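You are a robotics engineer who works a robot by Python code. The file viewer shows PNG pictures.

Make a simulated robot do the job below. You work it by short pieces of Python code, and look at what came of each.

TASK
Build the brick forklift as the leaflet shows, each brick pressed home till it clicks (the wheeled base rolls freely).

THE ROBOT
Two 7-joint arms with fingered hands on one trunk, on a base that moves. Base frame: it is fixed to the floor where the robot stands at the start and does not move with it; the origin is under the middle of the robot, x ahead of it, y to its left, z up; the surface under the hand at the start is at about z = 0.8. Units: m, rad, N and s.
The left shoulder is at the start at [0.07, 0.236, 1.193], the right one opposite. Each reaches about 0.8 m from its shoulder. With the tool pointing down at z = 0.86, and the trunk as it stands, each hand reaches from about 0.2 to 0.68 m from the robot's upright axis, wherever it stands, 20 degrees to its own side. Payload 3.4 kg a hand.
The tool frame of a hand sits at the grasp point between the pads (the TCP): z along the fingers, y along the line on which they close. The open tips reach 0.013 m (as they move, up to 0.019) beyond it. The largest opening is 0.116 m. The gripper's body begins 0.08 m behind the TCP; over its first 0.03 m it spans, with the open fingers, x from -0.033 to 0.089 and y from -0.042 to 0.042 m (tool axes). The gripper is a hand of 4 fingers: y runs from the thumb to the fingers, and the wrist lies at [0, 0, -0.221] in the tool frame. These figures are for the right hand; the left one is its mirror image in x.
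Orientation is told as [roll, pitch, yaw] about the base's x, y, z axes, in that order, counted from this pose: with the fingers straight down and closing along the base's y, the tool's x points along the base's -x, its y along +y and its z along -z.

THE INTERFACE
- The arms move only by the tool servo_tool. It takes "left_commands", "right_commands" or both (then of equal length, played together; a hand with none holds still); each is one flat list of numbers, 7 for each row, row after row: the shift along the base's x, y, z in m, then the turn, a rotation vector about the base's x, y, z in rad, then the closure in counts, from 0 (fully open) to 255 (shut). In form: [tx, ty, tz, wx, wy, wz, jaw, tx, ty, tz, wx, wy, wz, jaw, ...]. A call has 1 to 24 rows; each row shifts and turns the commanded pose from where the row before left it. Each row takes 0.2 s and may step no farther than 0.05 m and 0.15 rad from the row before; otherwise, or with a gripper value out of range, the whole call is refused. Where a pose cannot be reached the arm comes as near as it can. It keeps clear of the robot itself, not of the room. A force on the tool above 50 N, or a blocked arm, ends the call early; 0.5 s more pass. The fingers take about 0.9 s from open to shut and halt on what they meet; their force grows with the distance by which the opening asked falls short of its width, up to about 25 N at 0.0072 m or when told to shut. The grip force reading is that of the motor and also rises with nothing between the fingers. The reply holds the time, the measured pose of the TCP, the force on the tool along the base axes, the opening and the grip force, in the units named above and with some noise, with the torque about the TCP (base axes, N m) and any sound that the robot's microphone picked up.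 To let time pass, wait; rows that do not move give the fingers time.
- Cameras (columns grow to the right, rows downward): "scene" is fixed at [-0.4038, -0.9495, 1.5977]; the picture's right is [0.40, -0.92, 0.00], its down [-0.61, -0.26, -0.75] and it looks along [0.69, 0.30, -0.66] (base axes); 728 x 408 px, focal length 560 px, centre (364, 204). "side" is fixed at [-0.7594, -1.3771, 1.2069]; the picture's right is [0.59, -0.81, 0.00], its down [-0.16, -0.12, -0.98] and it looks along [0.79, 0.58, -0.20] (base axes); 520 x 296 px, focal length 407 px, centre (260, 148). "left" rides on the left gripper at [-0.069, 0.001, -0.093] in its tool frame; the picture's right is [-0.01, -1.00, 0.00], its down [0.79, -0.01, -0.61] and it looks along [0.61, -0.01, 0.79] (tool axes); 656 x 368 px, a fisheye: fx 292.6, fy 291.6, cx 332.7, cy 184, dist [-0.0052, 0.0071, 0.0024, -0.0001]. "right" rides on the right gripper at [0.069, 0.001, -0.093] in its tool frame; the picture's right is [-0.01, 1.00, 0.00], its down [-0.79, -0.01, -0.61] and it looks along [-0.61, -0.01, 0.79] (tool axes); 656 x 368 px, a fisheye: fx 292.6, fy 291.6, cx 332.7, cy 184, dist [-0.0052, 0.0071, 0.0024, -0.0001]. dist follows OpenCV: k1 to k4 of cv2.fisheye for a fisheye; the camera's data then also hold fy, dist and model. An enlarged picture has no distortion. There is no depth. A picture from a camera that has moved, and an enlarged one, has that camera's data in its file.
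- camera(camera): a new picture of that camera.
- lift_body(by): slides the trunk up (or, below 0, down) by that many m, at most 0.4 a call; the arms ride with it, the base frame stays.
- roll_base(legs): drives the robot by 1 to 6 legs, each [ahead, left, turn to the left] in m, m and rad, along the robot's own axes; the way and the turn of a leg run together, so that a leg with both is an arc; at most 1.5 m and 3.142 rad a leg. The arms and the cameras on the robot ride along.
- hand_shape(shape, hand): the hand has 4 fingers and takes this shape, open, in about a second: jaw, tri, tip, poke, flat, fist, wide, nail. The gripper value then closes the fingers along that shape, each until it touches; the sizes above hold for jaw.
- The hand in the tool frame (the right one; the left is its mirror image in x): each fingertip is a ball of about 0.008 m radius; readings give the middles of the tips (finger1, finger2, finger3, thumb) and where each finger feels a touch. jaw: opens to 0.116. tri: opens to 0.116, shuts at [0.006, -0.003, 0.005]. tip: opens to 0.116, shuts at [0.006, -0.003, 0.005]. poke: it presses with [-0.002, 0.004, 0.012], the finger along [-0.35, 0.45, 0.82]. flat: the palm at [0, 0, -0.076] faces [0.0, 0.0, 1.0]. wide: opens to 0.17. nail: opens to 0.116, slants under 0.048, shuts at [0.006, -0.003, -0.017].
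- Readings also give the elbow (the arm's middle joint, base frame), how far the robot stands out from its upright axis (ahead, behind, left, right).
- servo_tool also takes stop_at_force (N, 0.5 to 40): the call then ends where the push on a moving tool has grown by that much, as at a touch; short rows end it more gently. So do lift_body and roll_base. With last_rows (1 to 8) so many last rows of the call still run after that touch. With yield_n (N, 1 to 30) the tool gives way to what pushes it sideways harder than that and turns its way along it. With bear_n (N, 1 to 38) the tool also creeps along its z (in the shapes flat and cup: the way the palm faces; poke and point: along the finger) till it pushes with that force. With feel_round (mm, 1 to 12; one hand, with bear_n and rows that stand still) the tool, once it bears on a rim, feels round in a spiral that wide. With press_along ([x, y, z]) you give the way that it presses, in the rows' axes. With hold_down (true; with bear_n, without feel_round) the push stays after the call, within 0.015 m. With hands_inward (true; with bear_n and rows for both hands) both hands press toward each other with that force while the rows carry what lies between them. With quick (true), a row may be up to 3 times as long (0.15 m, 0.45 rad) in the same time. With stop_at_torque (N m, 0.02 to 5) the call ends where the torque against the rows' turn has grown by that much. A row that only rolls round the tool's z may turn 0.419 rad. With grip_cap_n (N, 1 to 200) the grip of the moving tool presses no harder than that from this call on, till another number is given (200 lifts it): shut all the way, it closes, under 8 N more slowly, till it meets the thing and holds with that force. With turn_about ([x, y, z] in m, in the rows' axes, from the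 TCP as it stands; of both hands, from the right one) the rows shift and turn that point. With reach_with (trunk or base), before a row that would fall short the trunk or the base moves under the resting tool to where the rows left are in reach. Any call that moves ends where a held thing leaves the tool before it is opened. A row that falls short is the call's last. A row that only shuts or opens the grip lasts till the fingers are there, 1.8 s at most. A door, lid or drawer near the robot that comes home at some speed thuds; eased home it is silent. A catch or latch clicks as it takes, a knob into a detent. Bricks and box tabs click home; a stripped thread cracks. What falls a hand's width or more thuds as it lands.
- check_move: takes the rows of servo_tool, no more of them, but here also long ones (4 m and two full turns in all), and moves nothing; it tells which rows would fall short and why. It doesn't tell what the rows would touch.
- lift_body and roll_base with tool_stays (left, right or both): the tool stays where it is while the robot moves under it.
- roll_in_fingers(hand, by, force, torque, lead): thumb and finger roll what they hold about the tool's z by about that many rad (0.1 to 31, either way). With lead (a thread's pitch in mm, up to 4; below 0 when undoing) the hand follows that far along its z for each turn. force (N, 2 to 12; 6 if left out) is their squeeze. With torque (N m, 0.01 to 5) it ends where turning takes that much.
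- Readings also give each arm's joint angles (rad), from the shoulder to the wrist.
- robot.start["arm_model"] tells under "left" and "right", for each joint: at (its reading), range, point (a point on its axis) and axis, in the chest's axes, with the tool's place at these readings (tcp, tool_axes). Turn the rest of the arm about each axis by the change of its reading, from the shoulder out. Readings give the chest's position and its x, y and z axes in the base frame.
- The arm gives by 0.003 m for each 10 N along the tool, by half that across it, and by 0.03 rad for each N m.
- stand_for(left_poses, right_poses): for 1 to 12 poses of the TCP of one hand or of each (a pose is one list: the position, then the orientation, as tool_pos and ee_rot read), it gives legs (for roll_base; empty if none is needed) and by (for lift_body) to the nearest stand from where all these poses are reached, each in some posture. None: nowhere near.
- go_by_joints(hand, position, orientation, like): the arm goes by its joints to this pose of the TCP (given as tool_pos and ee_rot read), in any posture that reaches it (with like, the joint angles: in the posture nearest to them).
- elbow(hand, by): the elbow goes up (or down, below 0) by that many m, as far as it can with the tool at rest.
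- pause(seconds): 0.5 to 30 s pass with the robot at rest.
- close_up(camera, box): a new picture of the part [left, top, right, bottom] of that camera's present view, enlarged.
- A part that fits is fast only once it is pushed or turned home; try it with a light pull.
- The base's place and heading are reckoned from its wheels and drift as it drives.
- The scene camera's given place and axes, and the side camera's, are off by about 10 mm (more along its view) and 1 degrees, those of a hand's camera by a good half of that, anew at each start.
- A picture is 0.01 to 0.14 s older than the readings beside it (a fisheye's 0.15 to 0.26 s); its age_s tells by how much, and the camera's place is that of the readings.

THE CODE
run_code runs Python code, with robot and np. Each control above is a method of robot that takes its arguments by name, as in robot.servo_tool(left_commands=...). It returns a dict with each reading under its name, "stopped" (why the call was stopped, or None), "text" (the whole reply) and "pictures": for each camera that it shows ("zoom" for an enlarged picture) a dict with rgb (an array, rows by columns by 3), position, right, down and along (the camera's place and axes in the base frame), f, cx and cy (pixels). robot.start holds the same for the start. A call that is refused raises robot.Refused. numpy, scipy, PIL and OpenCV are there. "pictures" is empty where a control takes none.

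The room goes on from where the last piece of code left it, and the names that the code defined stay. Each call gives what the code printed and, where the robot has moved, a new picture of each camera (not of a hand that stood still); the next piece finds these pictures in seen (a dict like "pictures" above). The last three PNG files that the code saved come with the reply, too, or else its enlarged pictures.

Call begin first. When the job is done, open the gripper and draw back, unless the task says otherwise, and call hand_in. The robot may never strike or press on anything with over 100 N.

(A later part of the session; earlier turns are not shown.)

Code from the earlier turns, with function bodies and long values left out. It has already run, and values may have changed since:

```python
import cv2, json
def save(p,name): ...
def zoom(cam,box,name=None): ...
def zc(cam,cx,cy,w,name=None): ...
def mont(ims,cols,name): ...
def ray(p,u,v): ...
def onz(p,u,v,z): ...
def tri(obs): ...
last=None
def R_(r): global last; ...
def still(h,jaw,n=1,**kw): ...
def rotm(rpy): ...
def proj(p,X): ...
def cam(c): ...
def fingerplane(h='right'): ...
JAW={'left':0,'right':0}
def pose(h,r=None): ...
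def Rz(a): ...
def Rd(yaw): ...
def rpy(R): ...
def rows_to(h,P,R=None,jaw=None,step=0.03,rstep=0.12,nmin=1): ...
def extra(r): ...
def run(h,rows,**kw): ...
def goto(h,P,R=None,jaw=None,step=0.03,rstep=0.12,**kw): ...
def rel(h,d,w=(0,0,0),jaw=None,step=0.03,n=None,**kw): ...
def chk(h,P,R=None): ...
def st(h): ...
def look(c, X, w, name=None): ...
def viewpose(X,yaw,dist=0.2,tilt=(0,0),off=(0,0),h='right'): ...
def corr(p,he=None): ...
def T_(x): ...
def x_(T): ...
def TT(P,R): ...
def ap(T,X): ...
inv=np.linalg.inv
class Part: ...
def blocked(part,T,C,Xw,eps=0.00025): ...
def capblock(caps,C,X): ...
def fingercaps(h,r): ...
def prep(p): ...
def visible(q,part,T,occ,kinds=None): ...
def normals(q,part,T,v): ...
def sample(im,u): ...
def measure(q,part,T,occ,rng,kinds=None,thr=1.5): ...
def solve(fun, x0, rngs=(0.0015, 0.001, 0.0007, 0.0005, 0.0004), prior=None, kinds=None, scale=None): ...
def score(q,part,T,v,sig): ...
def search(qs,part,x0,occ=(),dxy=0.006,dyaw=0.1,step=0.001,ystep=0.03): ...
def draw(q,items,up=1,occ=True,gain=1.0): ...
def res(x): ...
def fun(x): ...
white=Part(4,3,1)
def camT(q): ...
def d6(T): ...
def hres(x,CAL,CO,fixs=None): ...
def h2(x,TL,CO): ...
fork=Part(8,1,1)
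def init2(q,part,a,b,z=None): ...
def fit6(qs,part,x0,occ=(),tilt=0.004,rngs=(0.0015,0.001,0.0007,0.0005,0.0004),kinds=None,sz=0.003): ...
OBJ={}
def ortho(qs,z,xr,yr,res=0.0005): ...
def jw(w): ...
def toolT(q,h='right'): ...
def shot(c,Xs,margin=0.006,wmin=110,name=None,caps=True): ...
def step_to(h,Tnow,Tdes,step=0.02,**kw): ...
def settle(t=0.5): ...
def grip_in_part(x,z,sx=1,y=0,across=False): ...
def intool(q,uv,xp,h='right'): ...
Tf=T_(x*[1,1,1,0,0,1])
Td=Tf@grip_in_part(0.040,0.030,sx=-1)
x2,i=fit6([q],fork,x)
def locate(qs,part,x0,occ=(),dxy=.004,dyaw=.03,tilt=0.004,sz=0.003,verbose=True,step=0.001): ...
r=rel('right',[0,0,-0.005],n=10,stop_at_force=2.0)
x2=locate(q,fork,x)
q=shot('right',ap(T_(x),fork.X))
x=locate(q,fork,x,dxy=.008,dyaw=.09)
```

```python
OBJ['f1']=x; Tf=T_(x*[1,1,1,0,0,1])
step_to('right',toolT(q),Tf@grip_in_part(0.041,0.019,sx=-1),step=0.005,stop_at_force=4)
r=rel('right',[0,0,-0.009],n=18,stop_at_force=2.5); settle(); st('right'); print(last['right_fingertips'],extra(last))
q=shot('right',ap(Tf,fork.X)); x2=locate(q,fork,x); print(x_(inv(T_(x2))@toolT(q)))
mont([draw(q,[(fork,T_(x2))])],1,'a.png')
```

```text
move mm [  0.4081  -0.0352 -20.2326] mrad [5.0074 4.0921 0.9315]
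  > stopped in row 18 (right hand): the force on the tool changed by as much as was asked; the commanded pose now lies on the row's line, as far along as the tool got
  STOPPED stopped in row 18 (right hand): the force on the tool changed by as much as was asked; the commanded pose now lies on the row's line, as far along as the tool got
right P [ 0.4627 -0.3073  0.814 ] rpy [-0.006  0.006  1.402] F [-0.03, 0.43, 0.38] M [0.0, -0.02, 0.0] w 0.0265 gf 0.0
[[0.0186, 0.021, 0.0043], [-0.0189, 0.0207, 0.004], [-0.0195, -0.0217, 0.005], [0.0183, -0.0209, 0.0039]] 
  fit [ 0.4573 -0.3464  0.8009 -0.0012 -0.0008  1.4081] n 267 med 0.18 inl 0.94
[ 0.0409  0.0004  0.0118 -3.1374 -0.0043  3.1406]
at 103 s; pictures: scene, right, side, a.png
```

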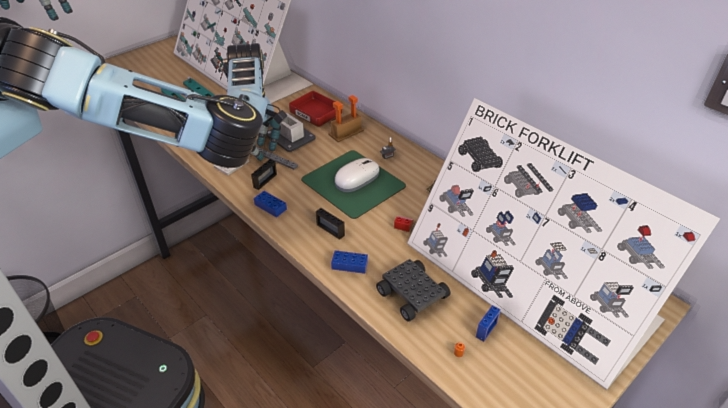

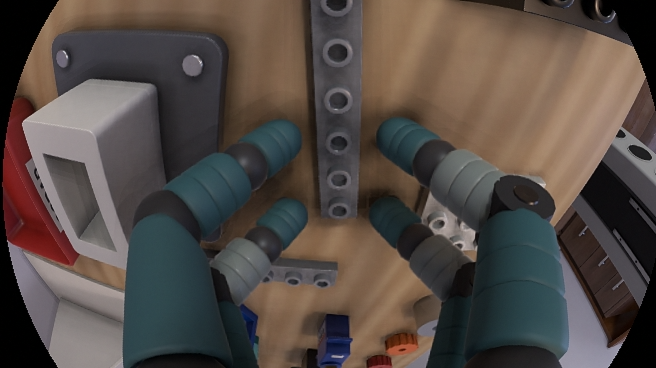

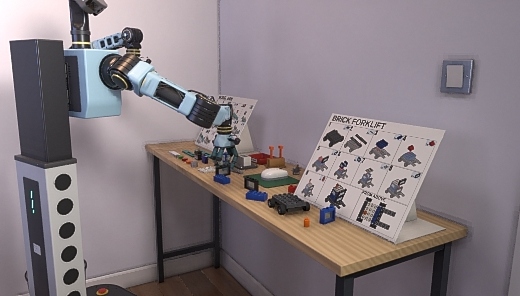

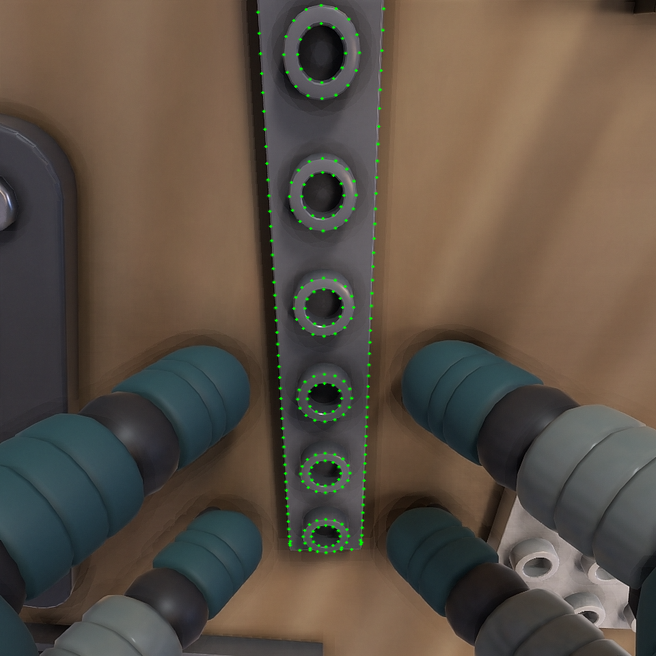

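```python
r=run('right',[[0,0,0,0,0,0,255]]*3,grip_cap_n=12); settle(); st('right'); print(last['right_fingertips'])
q=shot('right',ap(Tf,fork.X)); x2=locate(q,fork,x,tilt=0.05); print(x_(inv(T_(x2))@toolT(q)))
H=inv(toolT(q))@T_(x2)
rel('right',[0,0,0.016],n=4); settle(); st('right'); print(last['right_fingertips'])
Tg=TT(*pose('right'))@H
q=shot('right',ap(Tg,fork.X)); Tg=toolT(q)@H; x3=locate(q,fork,x_(Tg),tilt=0.1,dxy=.002); print(x_(inv(T_(x3))@toolT(q)))
mont([draw(q,[(fork,T_(x3))])],1,'a.png')
```

```text
> right_touch: [[0.0179, 0.0057, 0.0077], [-0.0174, 0.0073, 0.0094], [-0.0177, -0.0072, 0.0086], [0.0172, -0.0058, 0.0071]]
right P [ 0.4627 -0.3062  0.8152] rpy [-0.006  0.004  1.402] F [-0.31, -0.01, 4.35] M [0.02, 0.04, 0.0] w 0.0098 gf 5.2
[[0.0197, 0.0112, 0.0037], [-0.0189, 0.0114, 0.0036], [-0.0195, -0.0097, 0.0044], [0.0183, -0.0113, 0.0044]]
  fit [ 0.4571 -0.3461  0.8021 -0.004   0.      1.4106] n 186 med 0.21 inl 0.95
[ 0.0411  0.0003  0.0137 -3.1405 -0.0019  3.1351]
  > stopped in row 4 (right hand): the held thing left the tool; the commanded pose is now the measured one
  STOPPED stopped in row 4 (right hand): the held thing left the tool; the commanded pose is now the measured one
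right P [ 0.4647 -0.3073  0.8243] rpy [-0.006  0.006  1.404] F [0.38, 0.1, -0.08] M [-0.02, -0.02, 0.0] w 0.0002 gf 11.8
[[0.0191, 0.0057, 0.0052], [-0.0193, 0.0062, 0.0053], [-0.0178, -0.0041, 0.0062], [0.0178, -0.0049, 0.0037]]
  fit [ 0.4597 -0.3481  0.813  -0.1091 -0.0262  1.4307] n 150 med 0.41 inl 0.80
[ 0.0435  0.0013  0.0113  3.0368 -0.0327  3.12  ]
at 107 s; pictures: scene, right, side, a.png
```

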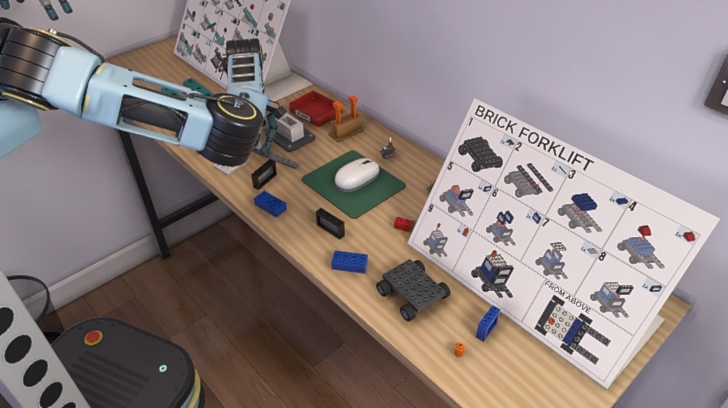

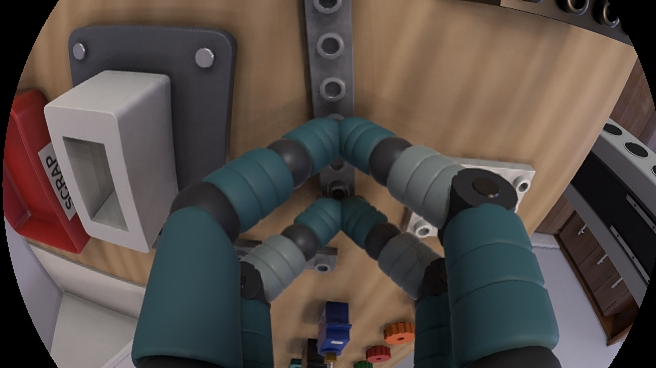

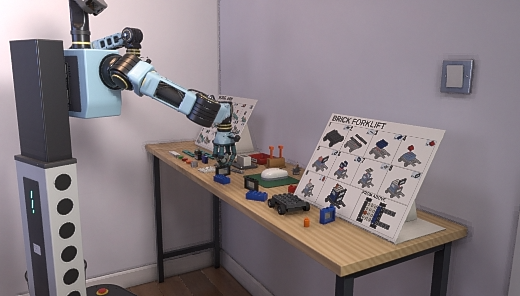

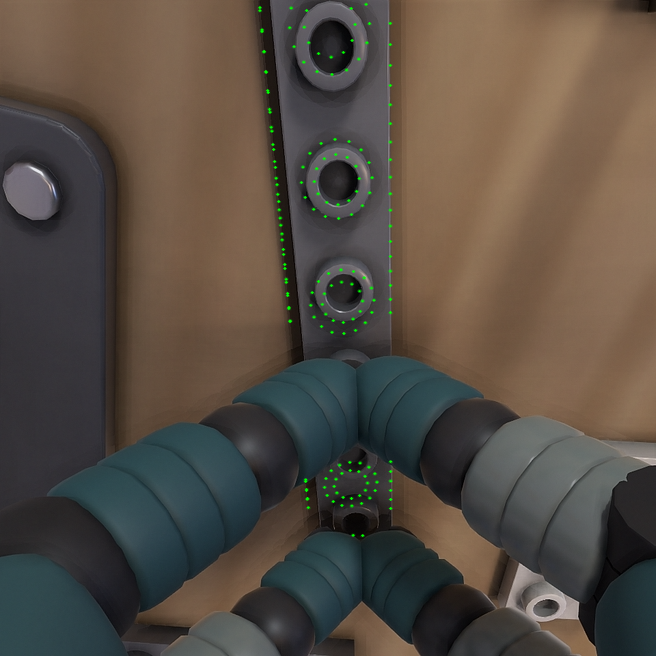

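```python
rel('right',[0,0,0.008],n=2); still('right',jw(0.024),3); JAW['right']=jw(0.024); settle()
q=shot('right',ap(Tf,fork.X)); x=locate(q,fork,x,dxy=.005,dyaw=.06); print(x_(inv(T_(x))@toolT(q)))
Tf=T_(x*[1,1,1,0,0,1])
step_to('right',toolT(q),Tf@grip_in_part(0.041,0.0135,sx=-1),step=0.004,stop_at_force=4)
r=run('right',[[0,0,0,0,0,0,JAW['right']]]*6,bear_n=6); st('right'); print(last['right_fingertips'])
r=run('right',[[0,0,0,0,0,0,255]]*4,grip_cap_n=5,bear_n=6); st('right'); print(last['right_fingertips'])
settle(); st('right'); print(extra(last))
q=shot('right',ap(Tf,fork.X)); x2=locate(q,fork,x,tilt=0.05); print(x_(inv(T_(x2))@toolT(q)))
mont([draw(q,[(fork,T_(x2))])],1,'a.png')
```

```text
fit [ 0.4587 -0.3475  0.8015  0.0011 -0.0009  1.4389] n 265 med 0.20 inl 0.96
[ 0.041   0.0006  0.0301 -3.1369 -0.0055  3.1093]
  move mm [  0.5457  -0.0552 -16.6807] mrad [ 5.16    2.7575 32.3138]
  > right_touch: [[0.0166, 0.022, 0.0138], [-0.0199, 0.0207, 0.0143], [-0.0202, -0.0222, 0.0137], [0.0189, -0.0219, 0.0147]]
right P [ 0.4643 -0.3065  0.814 ] rpy [-0.002  0.003  1.439] F [-0.87, -0.55, 4.67] M [-0.01, 0.05, 0.02] w 0.0217 gf 0.0
[[0.019, 0.0207, 0.0051], [-0.0191, 0.0204, 0.0048], [-0.019, -0.0198, 0.0051], [0.0181, -0.0197, 0.0055]]
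  > right_touch: [[0.0191, 0.0078, 0.0089], [-0.019, 0.0085, 0.0082], [-0.0187, -0.0067, 0.0082], [0.0181, -0.007, 0.0085]]
right P [ 0.4646 -0.3067  0.8153] rpy [-0.002  0.003  1.439] F [-0.17, 0.3, 6.99] M [-0.01, 0.0, -0.01] w 0.0095 gf 5.0
[[0.0198, 0.0115, 0.0033], [-0.0187, 0.0116, 0.0041], [-0.0187, -0.0116, 0.0038], [0.0175, -0.0113, 0.0039]]
right P [ 0.4647 -0.3067  0.8153] rpy [-0.002  0.003  1.439] F [-0.53, 0.64, 6.23] M [0.03, 0.02, 0.01] w 0.0096 gf 5.1
right_touch: [[0.0194, 0.0085, 0.008], [-0.0191, 0.0077, 0.008], [-0.0194, -0.0071, 0.0079], [0.0179, -0.0066, 0.008]]
  fit [ 0.458  -0.3454  0.8025 -0.0057 -0.0017  1.4287] n 184 med 0.21 inl 0.95
[ 0.0419  0.      0.0127  3.1374 -0.0016 -3.1296]
at 115 s; pictures: scene, right, side, a.png
```

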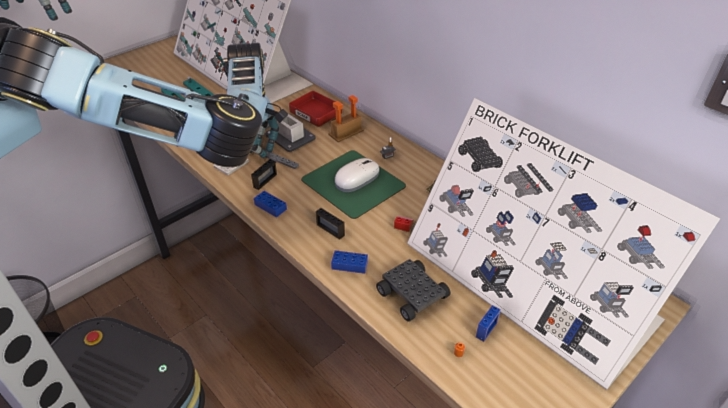

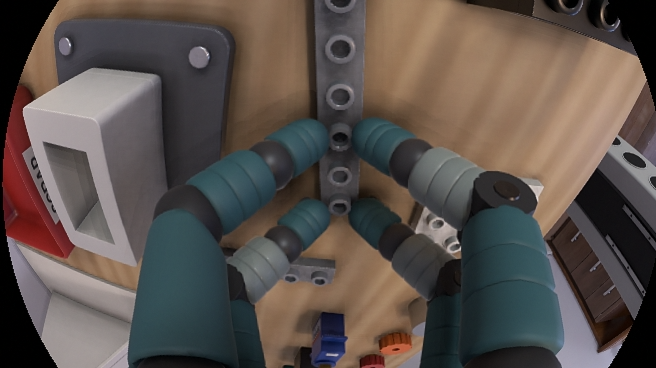

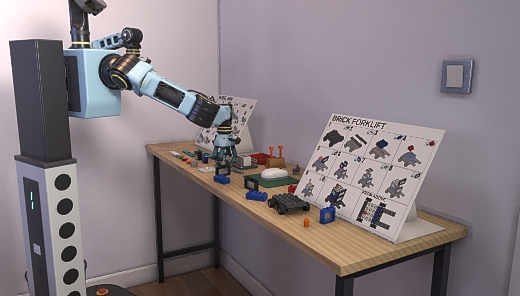

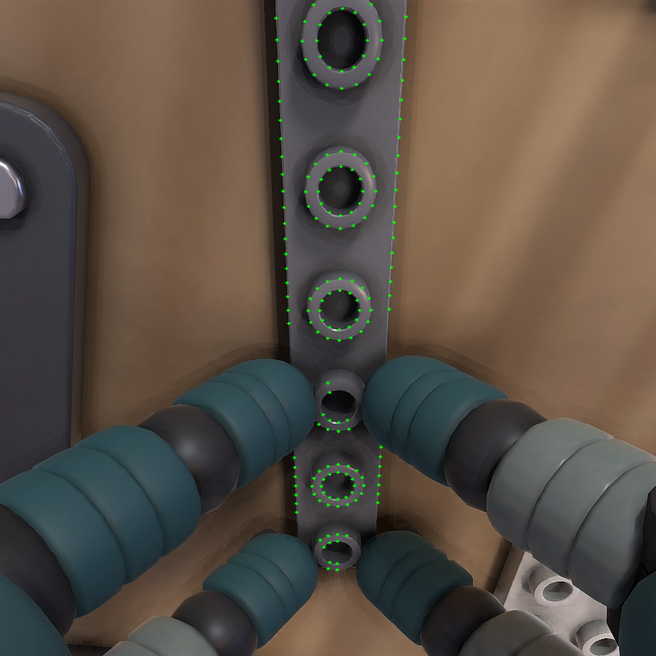

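```python
run('right',[[0,0,0.002,0,0,0,jw(0.024)]]*2,grip_cap_n=200)
rel('right',[0,0,0.075])
R_(robot.hand_shape(shape='nail',hand='right')); JAW['right']=0
still('right',jw(0.026),4); JAW['right']=jw(0.026); settle(); st('right'); print(last['right_fingertips'])
p1=corr(dict(cam('right'),cam='right'))
q=shot('right',ap(Tf,fork.X)); x=locate(q,fork,x2*[1,1,1,0,0,1]); OBJ['f1']=x
im=cv2.resize(p1['rgb'],None,fx=2,fy=2,interpolation=cv2.INTER_CUBIC); Tt=toolT(p1)
for y in np.arange(-.09,.091,.01):
    for z in np.arange(-.06,0.001,.01):
        u=proj(p1,ap(Tt,[.019,y,z]))*2; cv2.circle(im,(int(u[0]),int(u[1])),3,(255,255,0) if abs(abs(y)-.05)>1e-4 and abs(y)>1e-4 else (255,0,0),-1)
mont([im],1,'a.png')
zc('side',228,140,87,'b.png')
```

```text
right P [ 0.4639 -0.3068  0.8907] rpy [0.    0.003 1.439] F [0.19, 0.0, 0.16] M [0.02, 0.0, 0.0] w 0.0258 gf 0.0
[[0.0186, 0.0211, -0.0176], [-0.0194, 0.0213, -0.017], [-0.0189, -0.0207, -0.017], [0.0184, -0.0204, -0.0167]]
  fit [ 0.4583 -0.345   0.802  -0.0184  0.0029  1.4282] n 296 med 0.26 inl 0.96
at 121 s; pictures: scene, right, side, a.png, b.png
```

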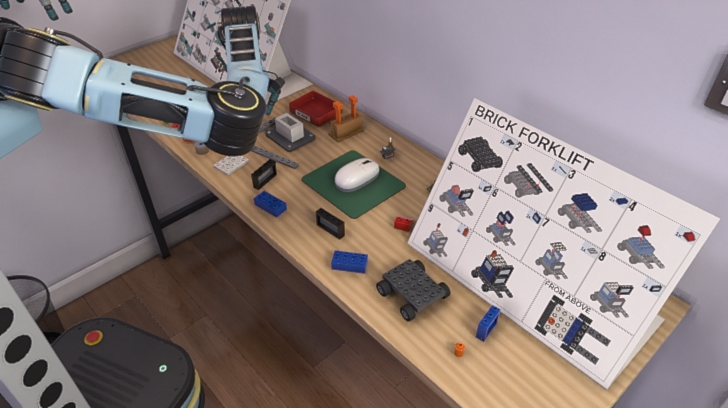

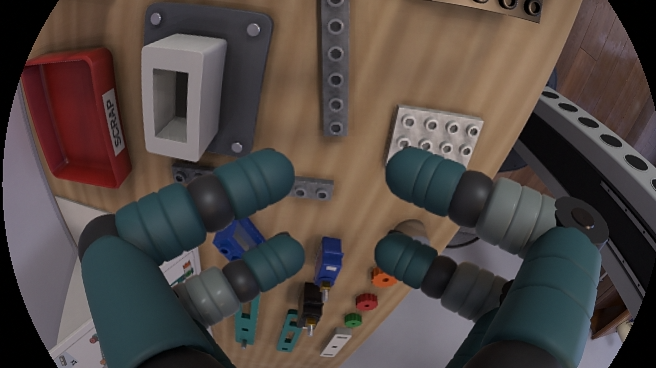

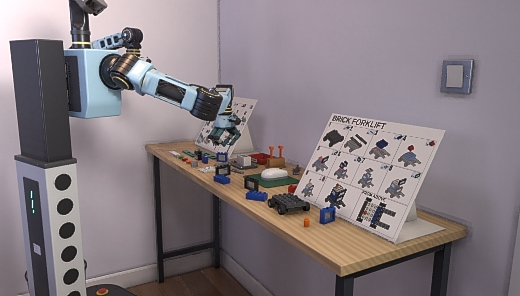

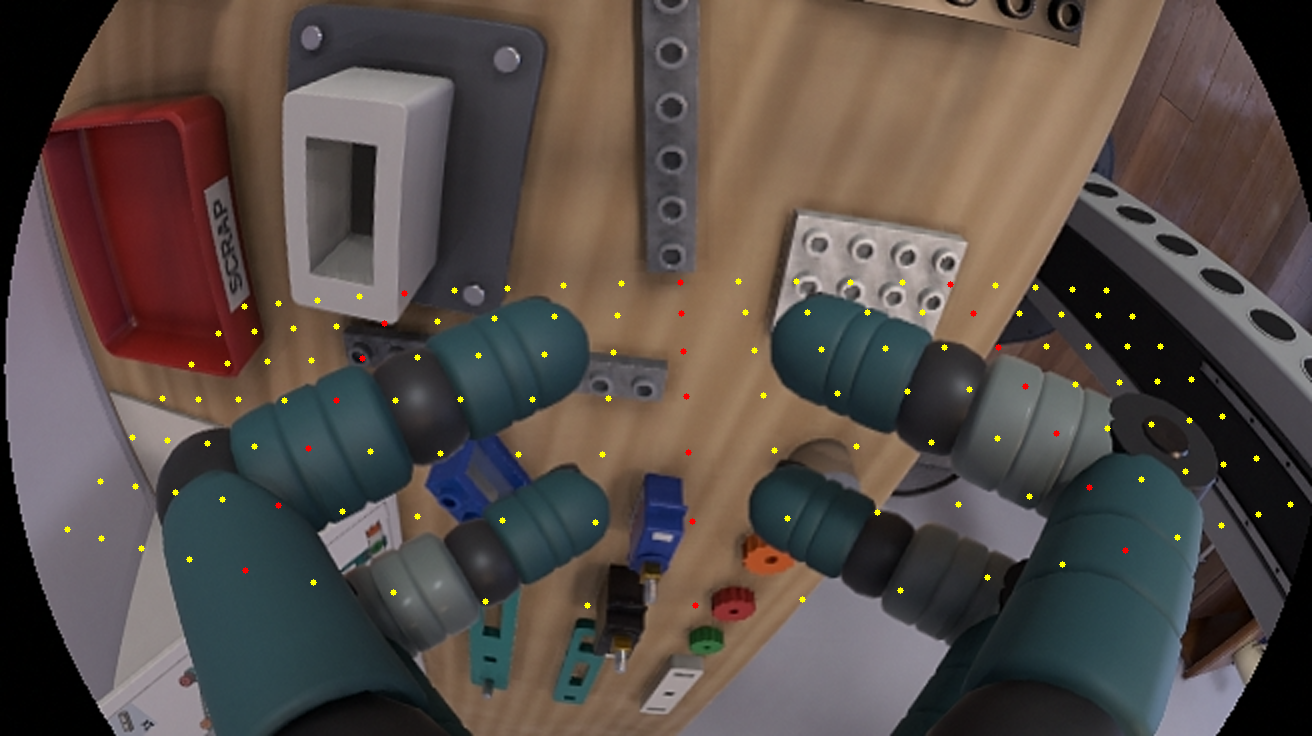

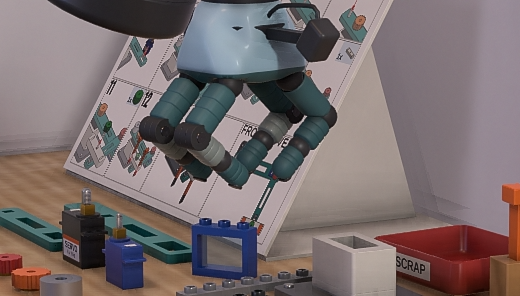

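```python
def shape(h,s):
    r=R_(robot.hand_shape(shape=s,hand=h)); JAW[h]=0; return r
def setjaw(h,w,n=3,**kw):
    return run(h,[[0,0,0,0,0,0,jw(w)]]*n,**kw)
def flat(x): return T_(np.array(x)*[1,1,1,0,0,1])
def drag(part,x,Gr,d,dyaw=0,h='right',lift=0.05):
    T=flat(x); Td=T@Gr
    goto(h,Td[:3,3]+[0,0,0.03],Td[:3,:3],jaw=250); settle()
    q=shot(h,ap(T,part.X)); x=locate(q,part,x*[1,1,1,0,0,1]); Td=flat(x)@Gr; Td[2,3]+=0.004
    step_to(h,toolT(q,h),Td,step=0.007,stop_at_force=4)
    rel(h,[0,0,-0.008],n=16,stop_at_force=2.0); rel(h,[0,0,-0.0005],n=2); settle(); st(h)
    rel(h,[d[0],d[1],0],[0,0,dyaw],n=int(min(24,max(4,np.hypot(*d)/0.0015)))); settle(); st(h)
    D=TT(Td[:3,3]+[d[0],d[1],0],Rz(dyaw))@TT(-Td[:3,3],np.eye(3)); x=x_(D@flat(x))
    rel(h,[0,0,0.012],n=3); rel(h,[0,0,lift-0.012]); settle()
    q=shot(h,ap(T_(x),part.X)); x=locate(q,part,x,dxy=.006,dyaw=.06); return x,q
shape('right','jaw'); setjaw('right',0.002)
OBJ['white']=np.array([0.3999,-0.2684,0.8018,0,0,-0.2492])
Gw=grip_in_part(0.008,0.0182,sx=-1,across=True); print(rpy((flat(OBJ['white'])@Gw)[:3,:3]))
OBJ['white'],q1=drag(white,OBJ['white'],Gw,[-0.025,0.002])
OBJ['f1'],q2=drag(fork,OBJ['f1'],grip_in_part(0.040,0.0182,sx=-1),[-0.014,0.002],lift=0.075)
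mont([draw(q1,[(white,T_(OBJ['white']))]),draw(q2,[(fork,T_(OBJ['f1']))])],2,'a.png')
```

```text
[0.     0.     1.3216]
  fit [ 0.3985 -0.2667  0.8015 -0.0006 -0.0012 -0.2504] n 181 med 0.24 inl 0.91
  move mm [  0.103   -0.4136 -26.2381] mrad [-4.2075  1.8921 -1.5645]
  > stopped in row 5 (right hand): the force on the tool changed by as much as was asked; the commanded pose now lies on the row's line, as far along as the tool got
  STOPPED stopped in row 5 (right hand): the force on the tool changed by as much as was asked; the commanded pose now lies on the row's line, as far along as the tool got
right P [ 0.4086 -0.2699  0.824 ] rpy [-0.004 -0.005  1.321] F [0.31, -0.1, -0.24] M [0.02, -0.05, -0.01] w 0.0 gf 25.4
right P [ 0.384  -0.2688  0.8237] rpy [0.003 0.001 1.319] F [0.81, -0.54, 1.84] M [-0.02, 0.0, 0.0] w 0.0 gf 8.8
  fit [ 0.3764 -0.2677  0.8011 -0.005  -0.0005 -0.206 ] n 238 med 0.17 inl 0.95
  fit [ 0.4587 -0.3461  0.8017  0.0006  0.0001  1.4278] n 153 med 0.26 inl 0.97
  move mm [ -0.2787  -1.8706 -25.5494] mrad [ 2.6058  4.5993 -0.6661]
  > stopped in row 8 (right hand): the force on the tool changed by as much as was asked; the commanded pose now lies on the row's line, as far along as the tool got
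  STOPPED stopped in row 8 (right hand): the force on the tool changed by as much as was asked; the commanded pose now lies on the row's line, as far along as the tool got
right P [ 0.4643 -0.3081  0.8215] rpy [ 0.    -0.003  1.424] F [-0.77, -0.06, 1.0] M [-0.02, 0.0, 0.01] w 0.0 gf 23.6
right P [ 0.4499 -0.3065  0.8237] rpy [-0.002 -0.003  1.424] F [0.07, 0.08, 2.51] M [-0.03, 0.01, 0.02] w 0.0 gf 8.1
  fit [ 0.4484 -0.3446  0.8021  0.0061  0.0006  1.513 ] n 231 med 0.18 inl 1.00
at 153 s; pictures: scene, right, side, a.png
```

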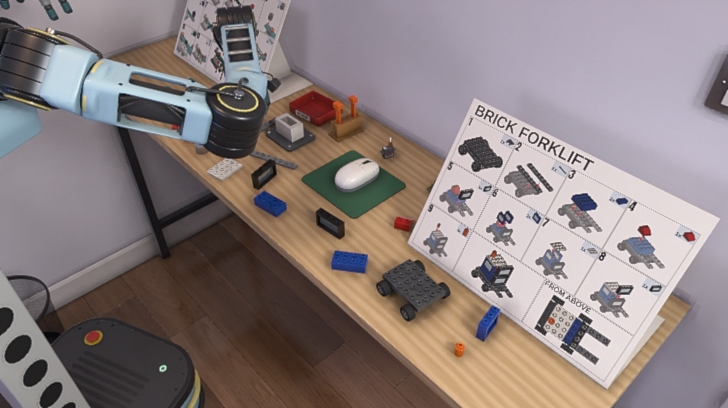

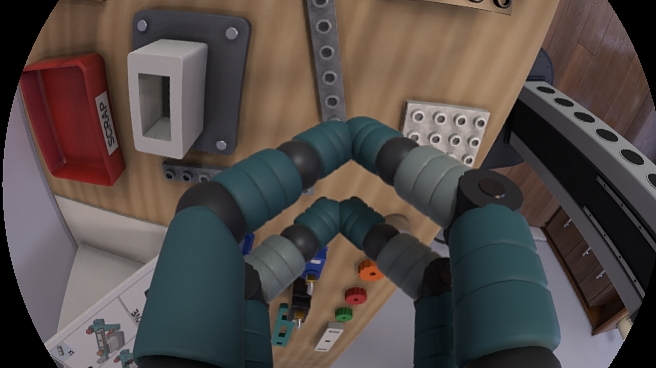

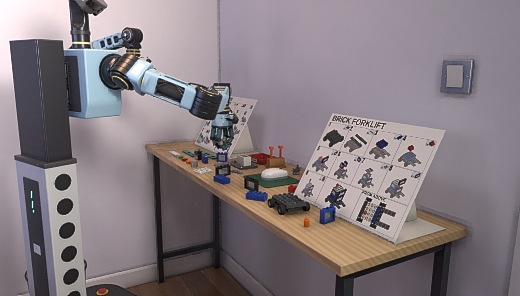

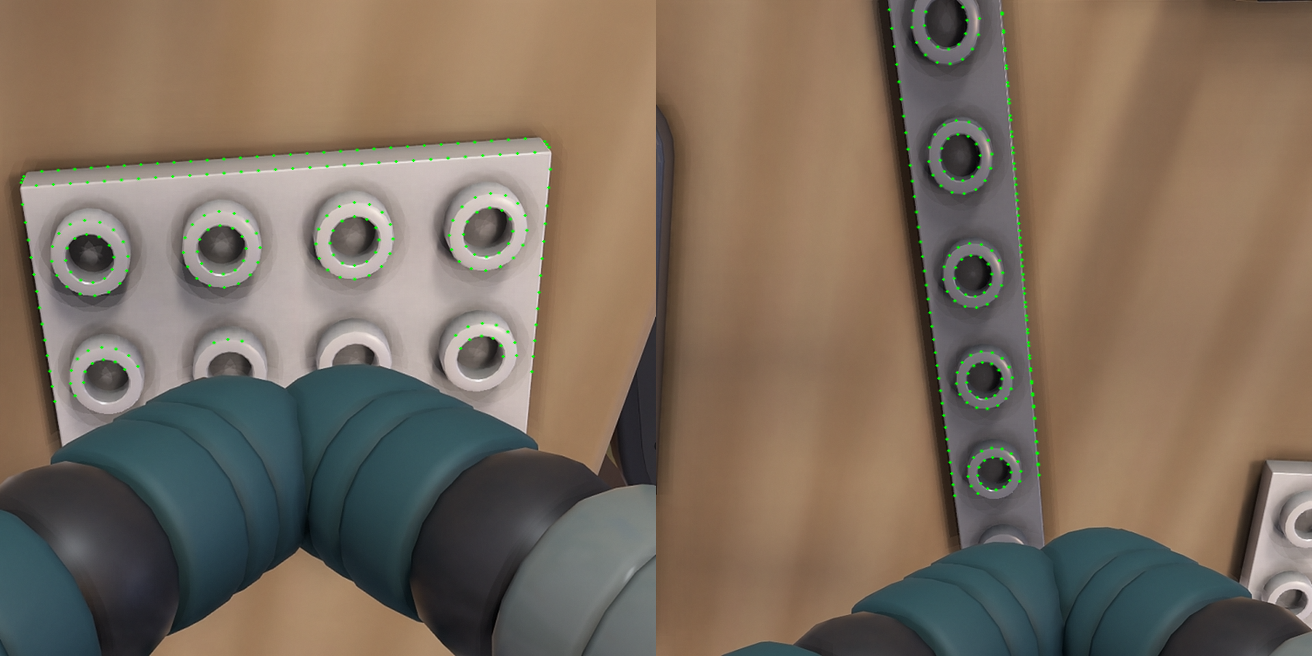

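```python
def fingercaps(h,r):
    P,R=pose(h,r); caps=[]
    for t in np.array(r[h+'_fingertips']):
        sg=np.sign(t[1]) or 1; b=np.array([t[0],sg*0.028,-0.088]); D=np.linalg.norm(t-b); l1,l2=0.057,0.052
        D=min(D,l1+l2-1e-4); a=(l1*l1-l2*l2+D*D)/(2*D); hh=np.sqrt(max(l1*l1-a*a,0)); e=(t-b)/np.linalg.norm(t-b)
        n=np.array([0,e[2],-e[1]])*sg; k=b+a*e+hh*n
        caps+= [(P+R@t,P+R@k,0.0100),(P+R@k,P+R@b,0.012)]
    return caps
shape('right','nail'); setjaw('right',0.026,4)
x=OBJ['f1']; Gn=grip_in_part(0.041,-0.009,sx=-1); Td=flat(x)@Gn
goto('right',Td[:3,3]+[0,0,0.035],Td[:3,:3]); settle()
q=shot('right',ap(flat(x),fork.X)); x=locate(q,fork,x*[1,1,1,0,0,1]); Td=flat(x)@Gn; Td[2,3]+=0.004
step_to('right',toolT(q),Td,step=0.005,stop_at_force=3); st('right')
r=run('right',[[0,0,0,0,0,0,JAW['right']]]*6,bear_n=3); st('right'); print(last['right_fingertips'])
q=shot('right',ap(flat(x),fork.X)); x=locate(q,fork,x*[1,1,1,0,0,1]); print(x_(inv(T_(x))@toolT(q)))
mont([draw(q,[(fork,T_(x))])],1,'a.png')
```

```text
fit [ 0.4496 -0.345   0.8027 -0.0011 -0.0004  1.5118] n 259 med 0.23 inl 0.93
  move mm [  2.4694  -1.6219 -30.343 ] mrad [ 0.4498 -8.0875 -2.8668]
right P [ 0.4548 -0.3041  0.7987] rpy [-0.002  0.005  1.512] F [0.0, -0.8, -0.3] M [-0.03, 0.0, 0.01] w 0.0256 gf 0.1
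  > right_touch: [-, [-0.0218, 0.0193, -0.0075], -, -]
right P [ 0.4535 -0.3047  0.7927] rpy [-0.004  0.005  1.512] F [0.12, 0.05, -0.06] M [0.03, 0.02, -0.02] w 0.0256 gf 0.1
[[0.0189, 0.0214, -0.0161], [-0.0185, 0.0214, -0.0167], [-0.0186, -0.0208, -0.0171], [0.019, -0.0214, -0.0172]]
  fit [ 0.4499 -0.3452  0.8021 -0.0021  0.0003  1.5112] n 266 med 0.22 inl 0.94
[ 0.0417 -0.0012 -0.0094  3.1409 -0.0033 -3.1388]
at 161 s; pictures: scene, right, side, a.png
```

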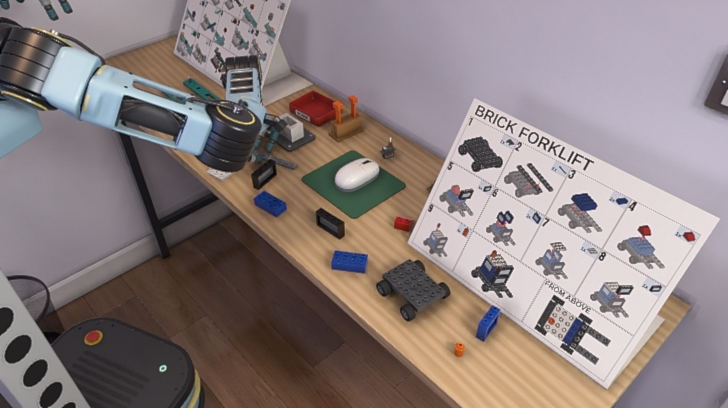

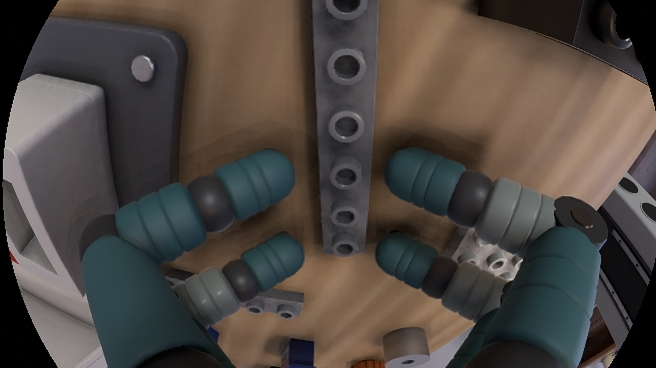

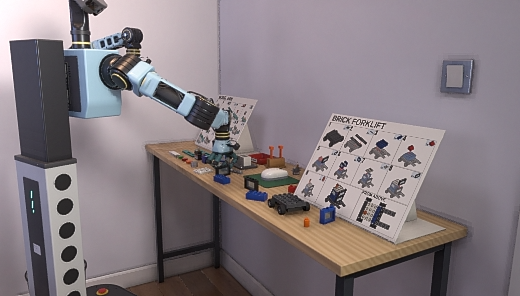

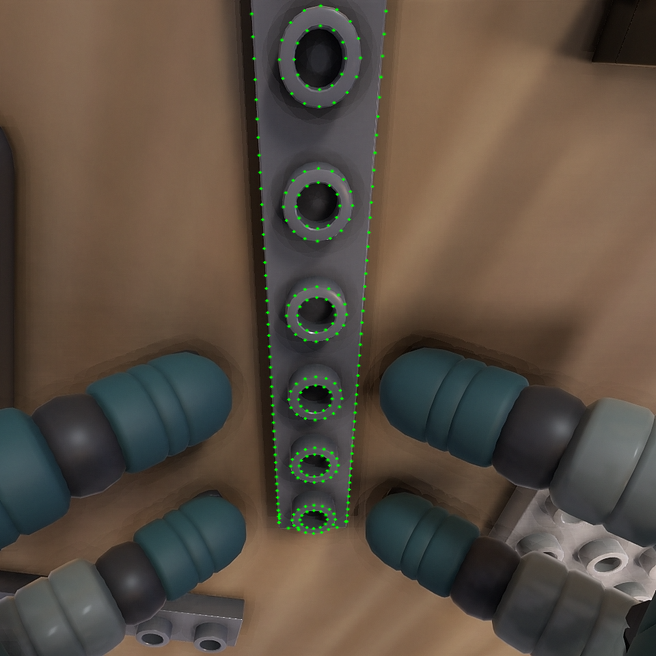

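```python
rel('right',flat(x)[:3,1]*0.001,n=1)
r=run('right',[[0,0,0,0,0,0,JAW['right']]]*4,bear_n=3); st('right')
r=run('right',[[0,0,0,0,0,0,255]]*4,grip_cap_n=5,bear_n=3); st('right'); print(last['right_fingertips'])
q=shot('right',ap(flat(x),fork.X)); x2=locate(q,fork,x*[1,1,1,0,0,1],tilt=0.05); print(x_(inv(T_(x2))@toolT(q)))
H=inv(toolT(q))@T_(x2); im1=draw(q,[(fork,T_(x2))])
rel('right',[0,0,0.016],n=4); settle(); st('right'); print(last['right_fingertips'])
Tg=TT(*pose('right'))@H
q=shot('right',ap(Tg,fork.X)); Tg=toolT(q)@H; x3=locate(q,fork,x_(Tg),tilt=0.1,dxy=.002); print(x_(inv(T_(x3))@toolT(q)))
mont([im1,draw(q,[(fork,T_(x3))])],2,'a.png')
```

```text
> right_touch: [-, [-0.0205, 0.0189, -0.0077], [-0.021, -0.0197, -0.0081], -]
  > right_touch: [[0.0157, 0.019, -0.0077], [-0.0216, 0.0191, -0.008], [-0.0212, -0.0192, -0.0079], [0.0142, -0.0191, -0.0074]]
right P [ 0.4527 -0.3044  0.7923] rpy [-0.003  0.006  1.512] F [0.48, -0.32, 2.28] M [0.02, -0.02, -0.04] w 0.0257 gf 0.0
  > right_touch: [[0.0196, 0.0075, -0.0139], [-0.0191, 0.0073, -0.0131], [-0.0188, -0.0078, -0.0143], [0.0179, -0.0071, -0.0136]]
right P [ 0.452  -0.3037  0.7921] rpy [-0.003  0.007  1.513] F [-0.14, 0.04, 3.14] M [0.02, 0.01, 0.01] w 0.0107 gf 4.9
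[[0.0183, 0.0123, -0.0188], [-0.0189, 0.0124, -0.0188], [-0.0194, -0.0117, -0.019], [0.0185, -0.0119, -0.0178]]
  fit [ 0.45   -0.3445  0.8028 -0.0042  0.0011  1.5053] n 205 med 0.18 inl 0.93
[ 0.0421  0.0002 -0.0103  3.1396 -0.0032 -3.1328]
  > right_touch: [[0.019, 0.0079, -0.01], [-0.0171, 0.0087, -0.0093], [-0.0189, -0.0066, -0.0099], [0.0196, -0.0071, -0.0107]]
right P [ 0.4521 -0.3041  0.8068] rpy [-0.002  0.006  1.512] F [-0.19, -0.06, 0.13] M [0.04, 0.01, 0.0] w 0.0075 gf 4.9
[[0.0196, 0.011, -0.0174], [-0.0183, 0.0114, -0.0176], [-0.0185, -0.0103, -0.0191], [0.0193, -0.0109, -0.0184]]
  fit [ 0.4501 -0.3461  0.8137 -0.0192 -0.0056  1.5079] n 188 med 0.21 inl 0.95
[ 0.0418  0.0002 -0.0071  3.1235 -0.0096 -3.1367]
at 166 s; pictures: scene, right, side, a.png
```

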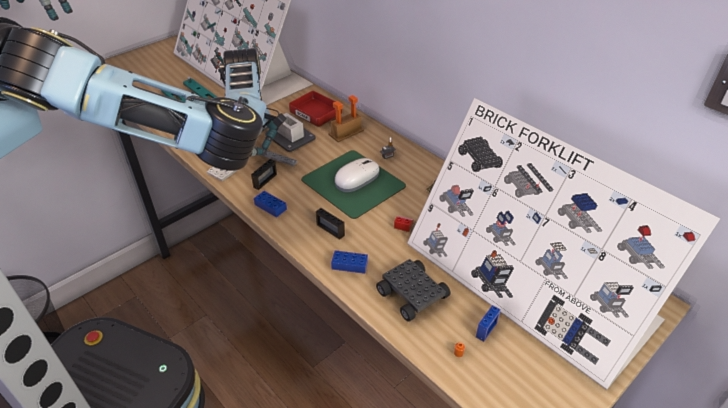

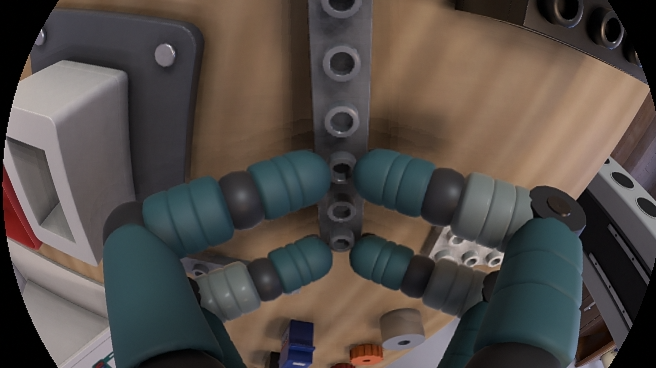

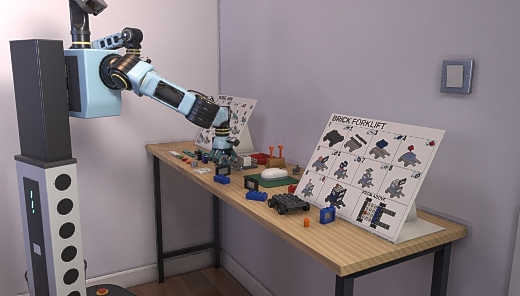

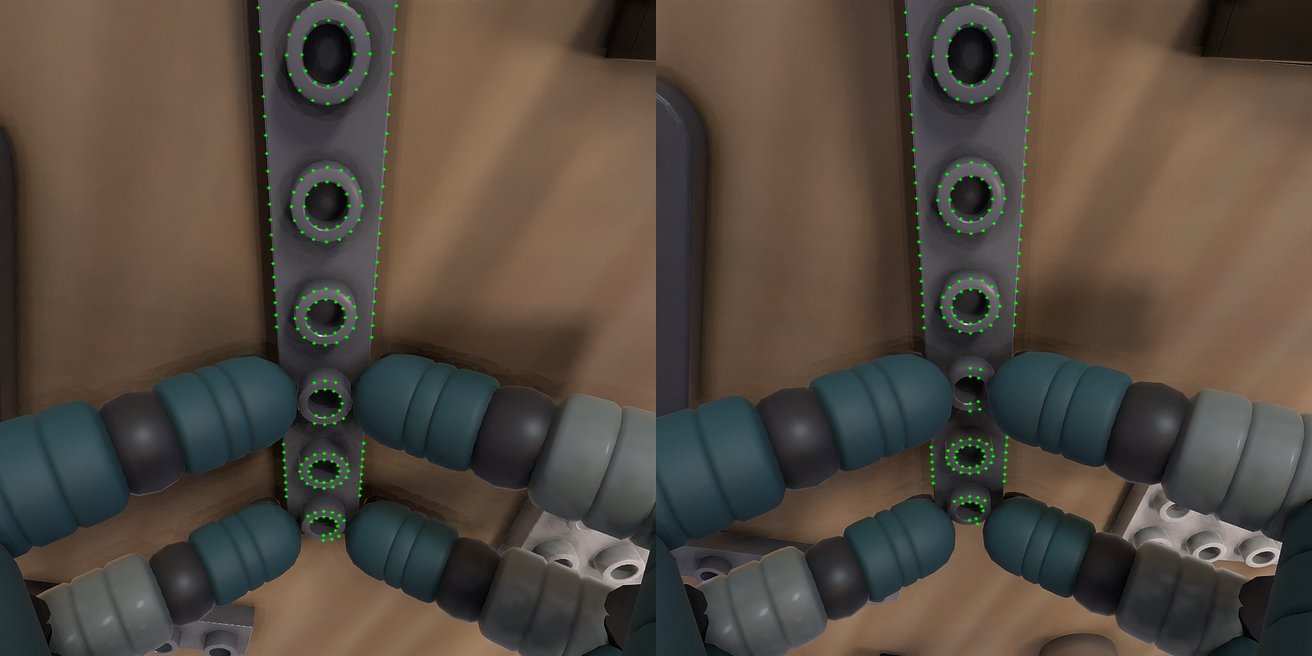

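```python
def held(part,H,h='right',dxy=.002,dyaw=.03,tilt=0.1,verbose=True,occ=()):
    Tg=TT(*pose(h))@H
    q=shot(h,ap(Tg,part.X)); Tg=toolT(q,h)@H; x3=locate(q,part,x_(Tg),tilt=tilt,dxy=dxy,dyaw=dyaw,verbose=verbose,occ=occ)
    H2=inv(toolT(q,h))@T_(x3); print('  in hand',d6(TT([0,0,0],H[:3,:3].T)@H2)[3:]*1000,'mrad; tool in part',x_(inv(H2)))
    return H2,q
H=inv(toolT(q))@T_(x3)
for k in range(3):
    settle(5); st('right'); print(extra(last)); H,q=held(fork,H)
```

```text
right P [ 0.4521 -0.3041  0.8067] rpy [-0.002  0.006  1.512] F [0.01, -0.08, -0.02] M [0.0, 0.0, -0.04] w 0.007 gf 5.2
right_touch: [[0.0181, 0.0078, -0.0103], [-0.0163, 0.0074, -0.0102], [-0.0164, -0.0075, -0.0106], [0.02, -0.0065, -0.0112]]
  fit [ 0.4501 -0.3461  0.8132  0.0149 -0.0108  1.5083] n 191 med 0.23 inl 0.91
  in hand [34.1674 -5.2399  0.4214] mrad; tool in part [ 0.0417  0.0001 -0.0069 -3.1255 -0.015  -3.1375]
right P [ 0.4521 -0.3041  0.8067] rpy [-0.002  0.006  1.512] F [0.04, 0.0, -0.04] M [-0.01, 0.01, 0.01] w 0.0076 gf 5.2
right_touch: [[0.0184, 0.008, -0.0096], [-0.017, 0.0077, -0.0105], [-0.0171, -0.0078, -0.0104], [0.0203, -0.0068, -0.0107]]
  fit [ 0.4503 -0.3461  0.8134 -0.0043 -0.0095  1.5101] n 191 med 0.21 inl 0.91
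  in hand [-19.2099   1.36     1.8085] mrad; tool in part [ 0.0417  0.0002 -0.007   3.1384 -0.0136 -3.139 ]
right P [ 0.4521 -0.3041  0.8067] rpy [-0.002  0.006  1.512] F [0.08, 0.03, -0.01] M [-0.02, 0.01, -0.03] w 0.0076 gf 5.0
right_touch: [[0.0185, 0.008, -0.0098], [-0.0171, 0.0076, -0.0101], [-0.0168, -0.008, -0.0101], [0.021, -0.0066, -0.0113]]
  fit [ 0.4503 -0.3461  0.8134 -0.0047 -0.009   1.5103] n 192 med 0.19 inl 0.95
  in hand [-0.3748  0.6011  0.2112] mrad; tool in part [ 0.0418  0.0002 -0.007   3.1381 -0.013  -3.1393]
at 181 s; pictures: scene, side, 287_zoom.png, 290_zoom.png, 293_zoom.png
```

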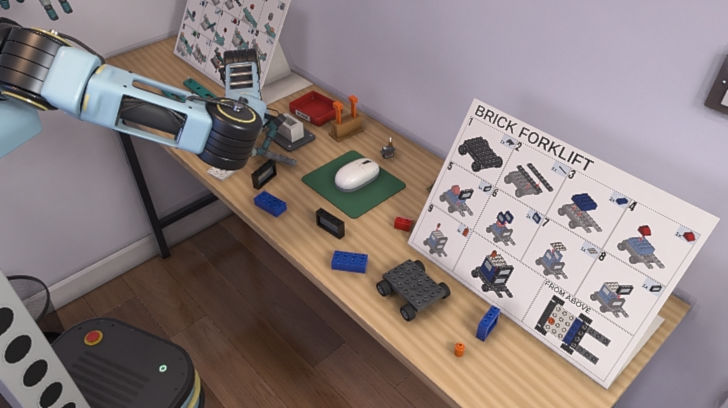

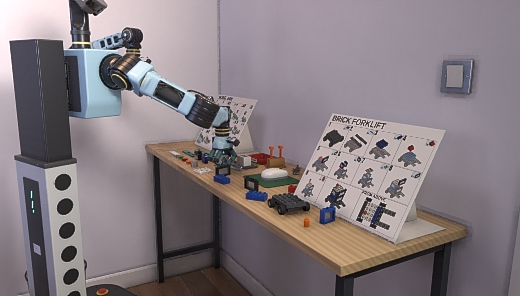

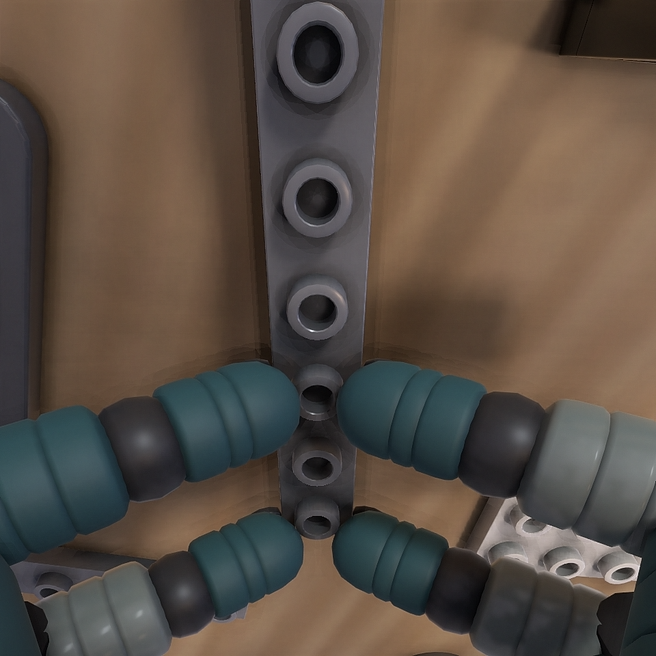

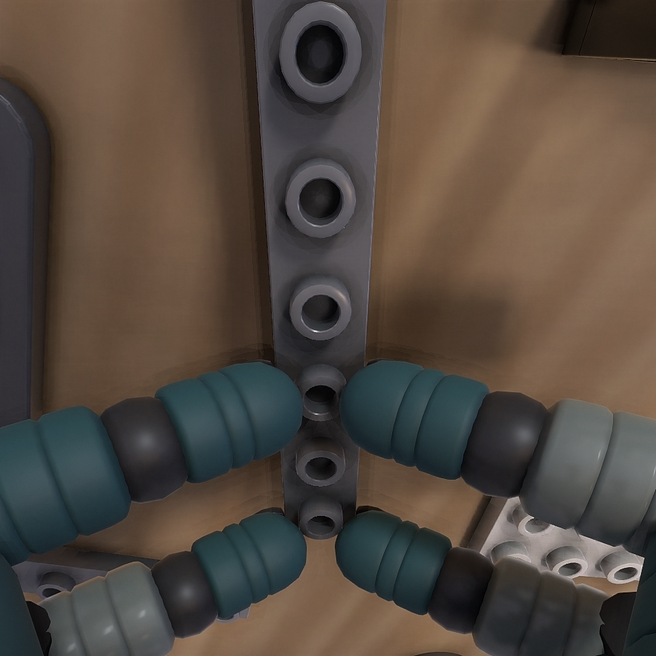

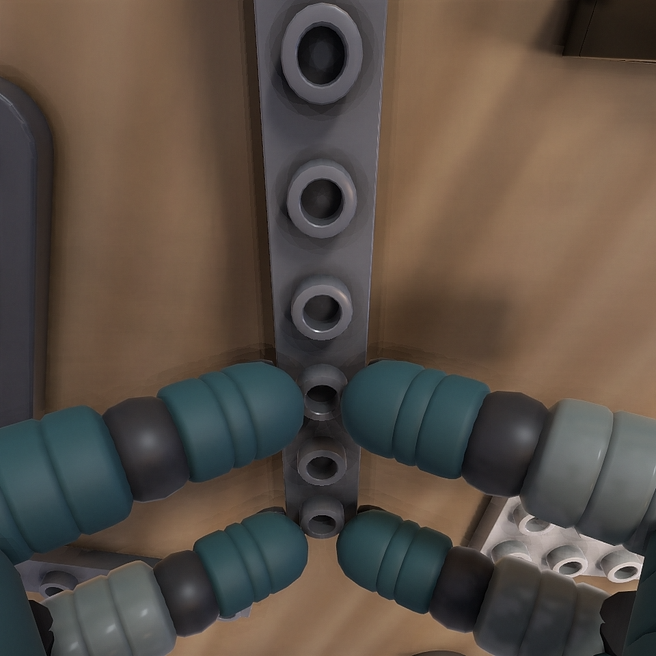

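```python
pl=cam('left'); print('white patch on floor',onz(pl,497,80,0),onz(pl,478,66,0), 'leg',onz(pl,555,104,0))
rel('right',[0,0,0.10],step=0.008); 
def drive(x,y,hd):
    x0,y0,h0=last['robot x, y, heading']; d=Rz(-h0)@np.array([x-x0,y-y0,0])
    return d[0],d[1],hd-h0
def roll(legs,**kw):
    r=R_(robot.roll_base(legs=[[float(v) for v in l] for l in legs],**kw)); print('robot',r['robot x, y, heading'],r['stopped'],extra(r)); return r
roll([[0.06,0,0],[0,0,-0.41]])
a,l,t=drive(-0.139,-0.511,-0.41); print(a,l,t)
roll([[a,l,0]]); st('right'); st('left')
H,q=held(fork,H)
mont([draw(q,[(fork,toolT(q)@H)])],1,'a.png')
```

```text
white patch on floor [ 0.121  -0.6462  0.    ] [ 0.1737 -0.5296  0.    ] leg [ 0.0495 -1.0611  0.    ]
  > right_touch: [[0.0169, 0.0079, -0.0101], [-0.0181, 0.0079, -0.0097], [-0.0169, -0.0077, -0.0098], [0.0211, -0.0074, -0.0095]]
robot [0.0638, 0.0032, -0.411] None right_touch: [[0.0177, 0.0078, -0.0098], [-0.0182, 0.0085, -0.0105], [-0.0169, -0.0072, -0.0101], [0.0205, -0.0066, -0.0098]]
0.019525225502713996 -0.5524022497863927 0.0010000000000000009
robot [-0.1424, -0.5242, -0.415] None right_touch: [[0.0168, 0.0084, -0.0106], [-0.0178, 0.008, -0.0101], [-0.0175, -0.0077, -0.0099], [0.0213, -0.0076, -0.01]]
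right P [ 0.1492 -0.985   0.9062] rpy [-0.008 -0.002  1.101] F [0.2, 0.1, 0.7] M [0.0, -0.03, -0.01] w 0.0076 gf 4.9
left P [ 0.2339 -0.5578  1.1206] rpy [ 0.003  0.001 -0.413] F [0.2, 0.6, 0.7] M [0.0, 0.0, 0.0] w 0.1159 gf 0.1
  fit [ 0.1299 -1.02    0.9128 -0.0012 -0.0291  1.1031] n 185 med 0.14 inl 0.97
  in hand [  7.3521 -14.8339   2.6382] mrad; tool in part [ 0.0416  0.0001 -0.0069 -3.1378 -0.0278  3.1411]
at 190 s; pictures: scene, right, left, side, a.png
```

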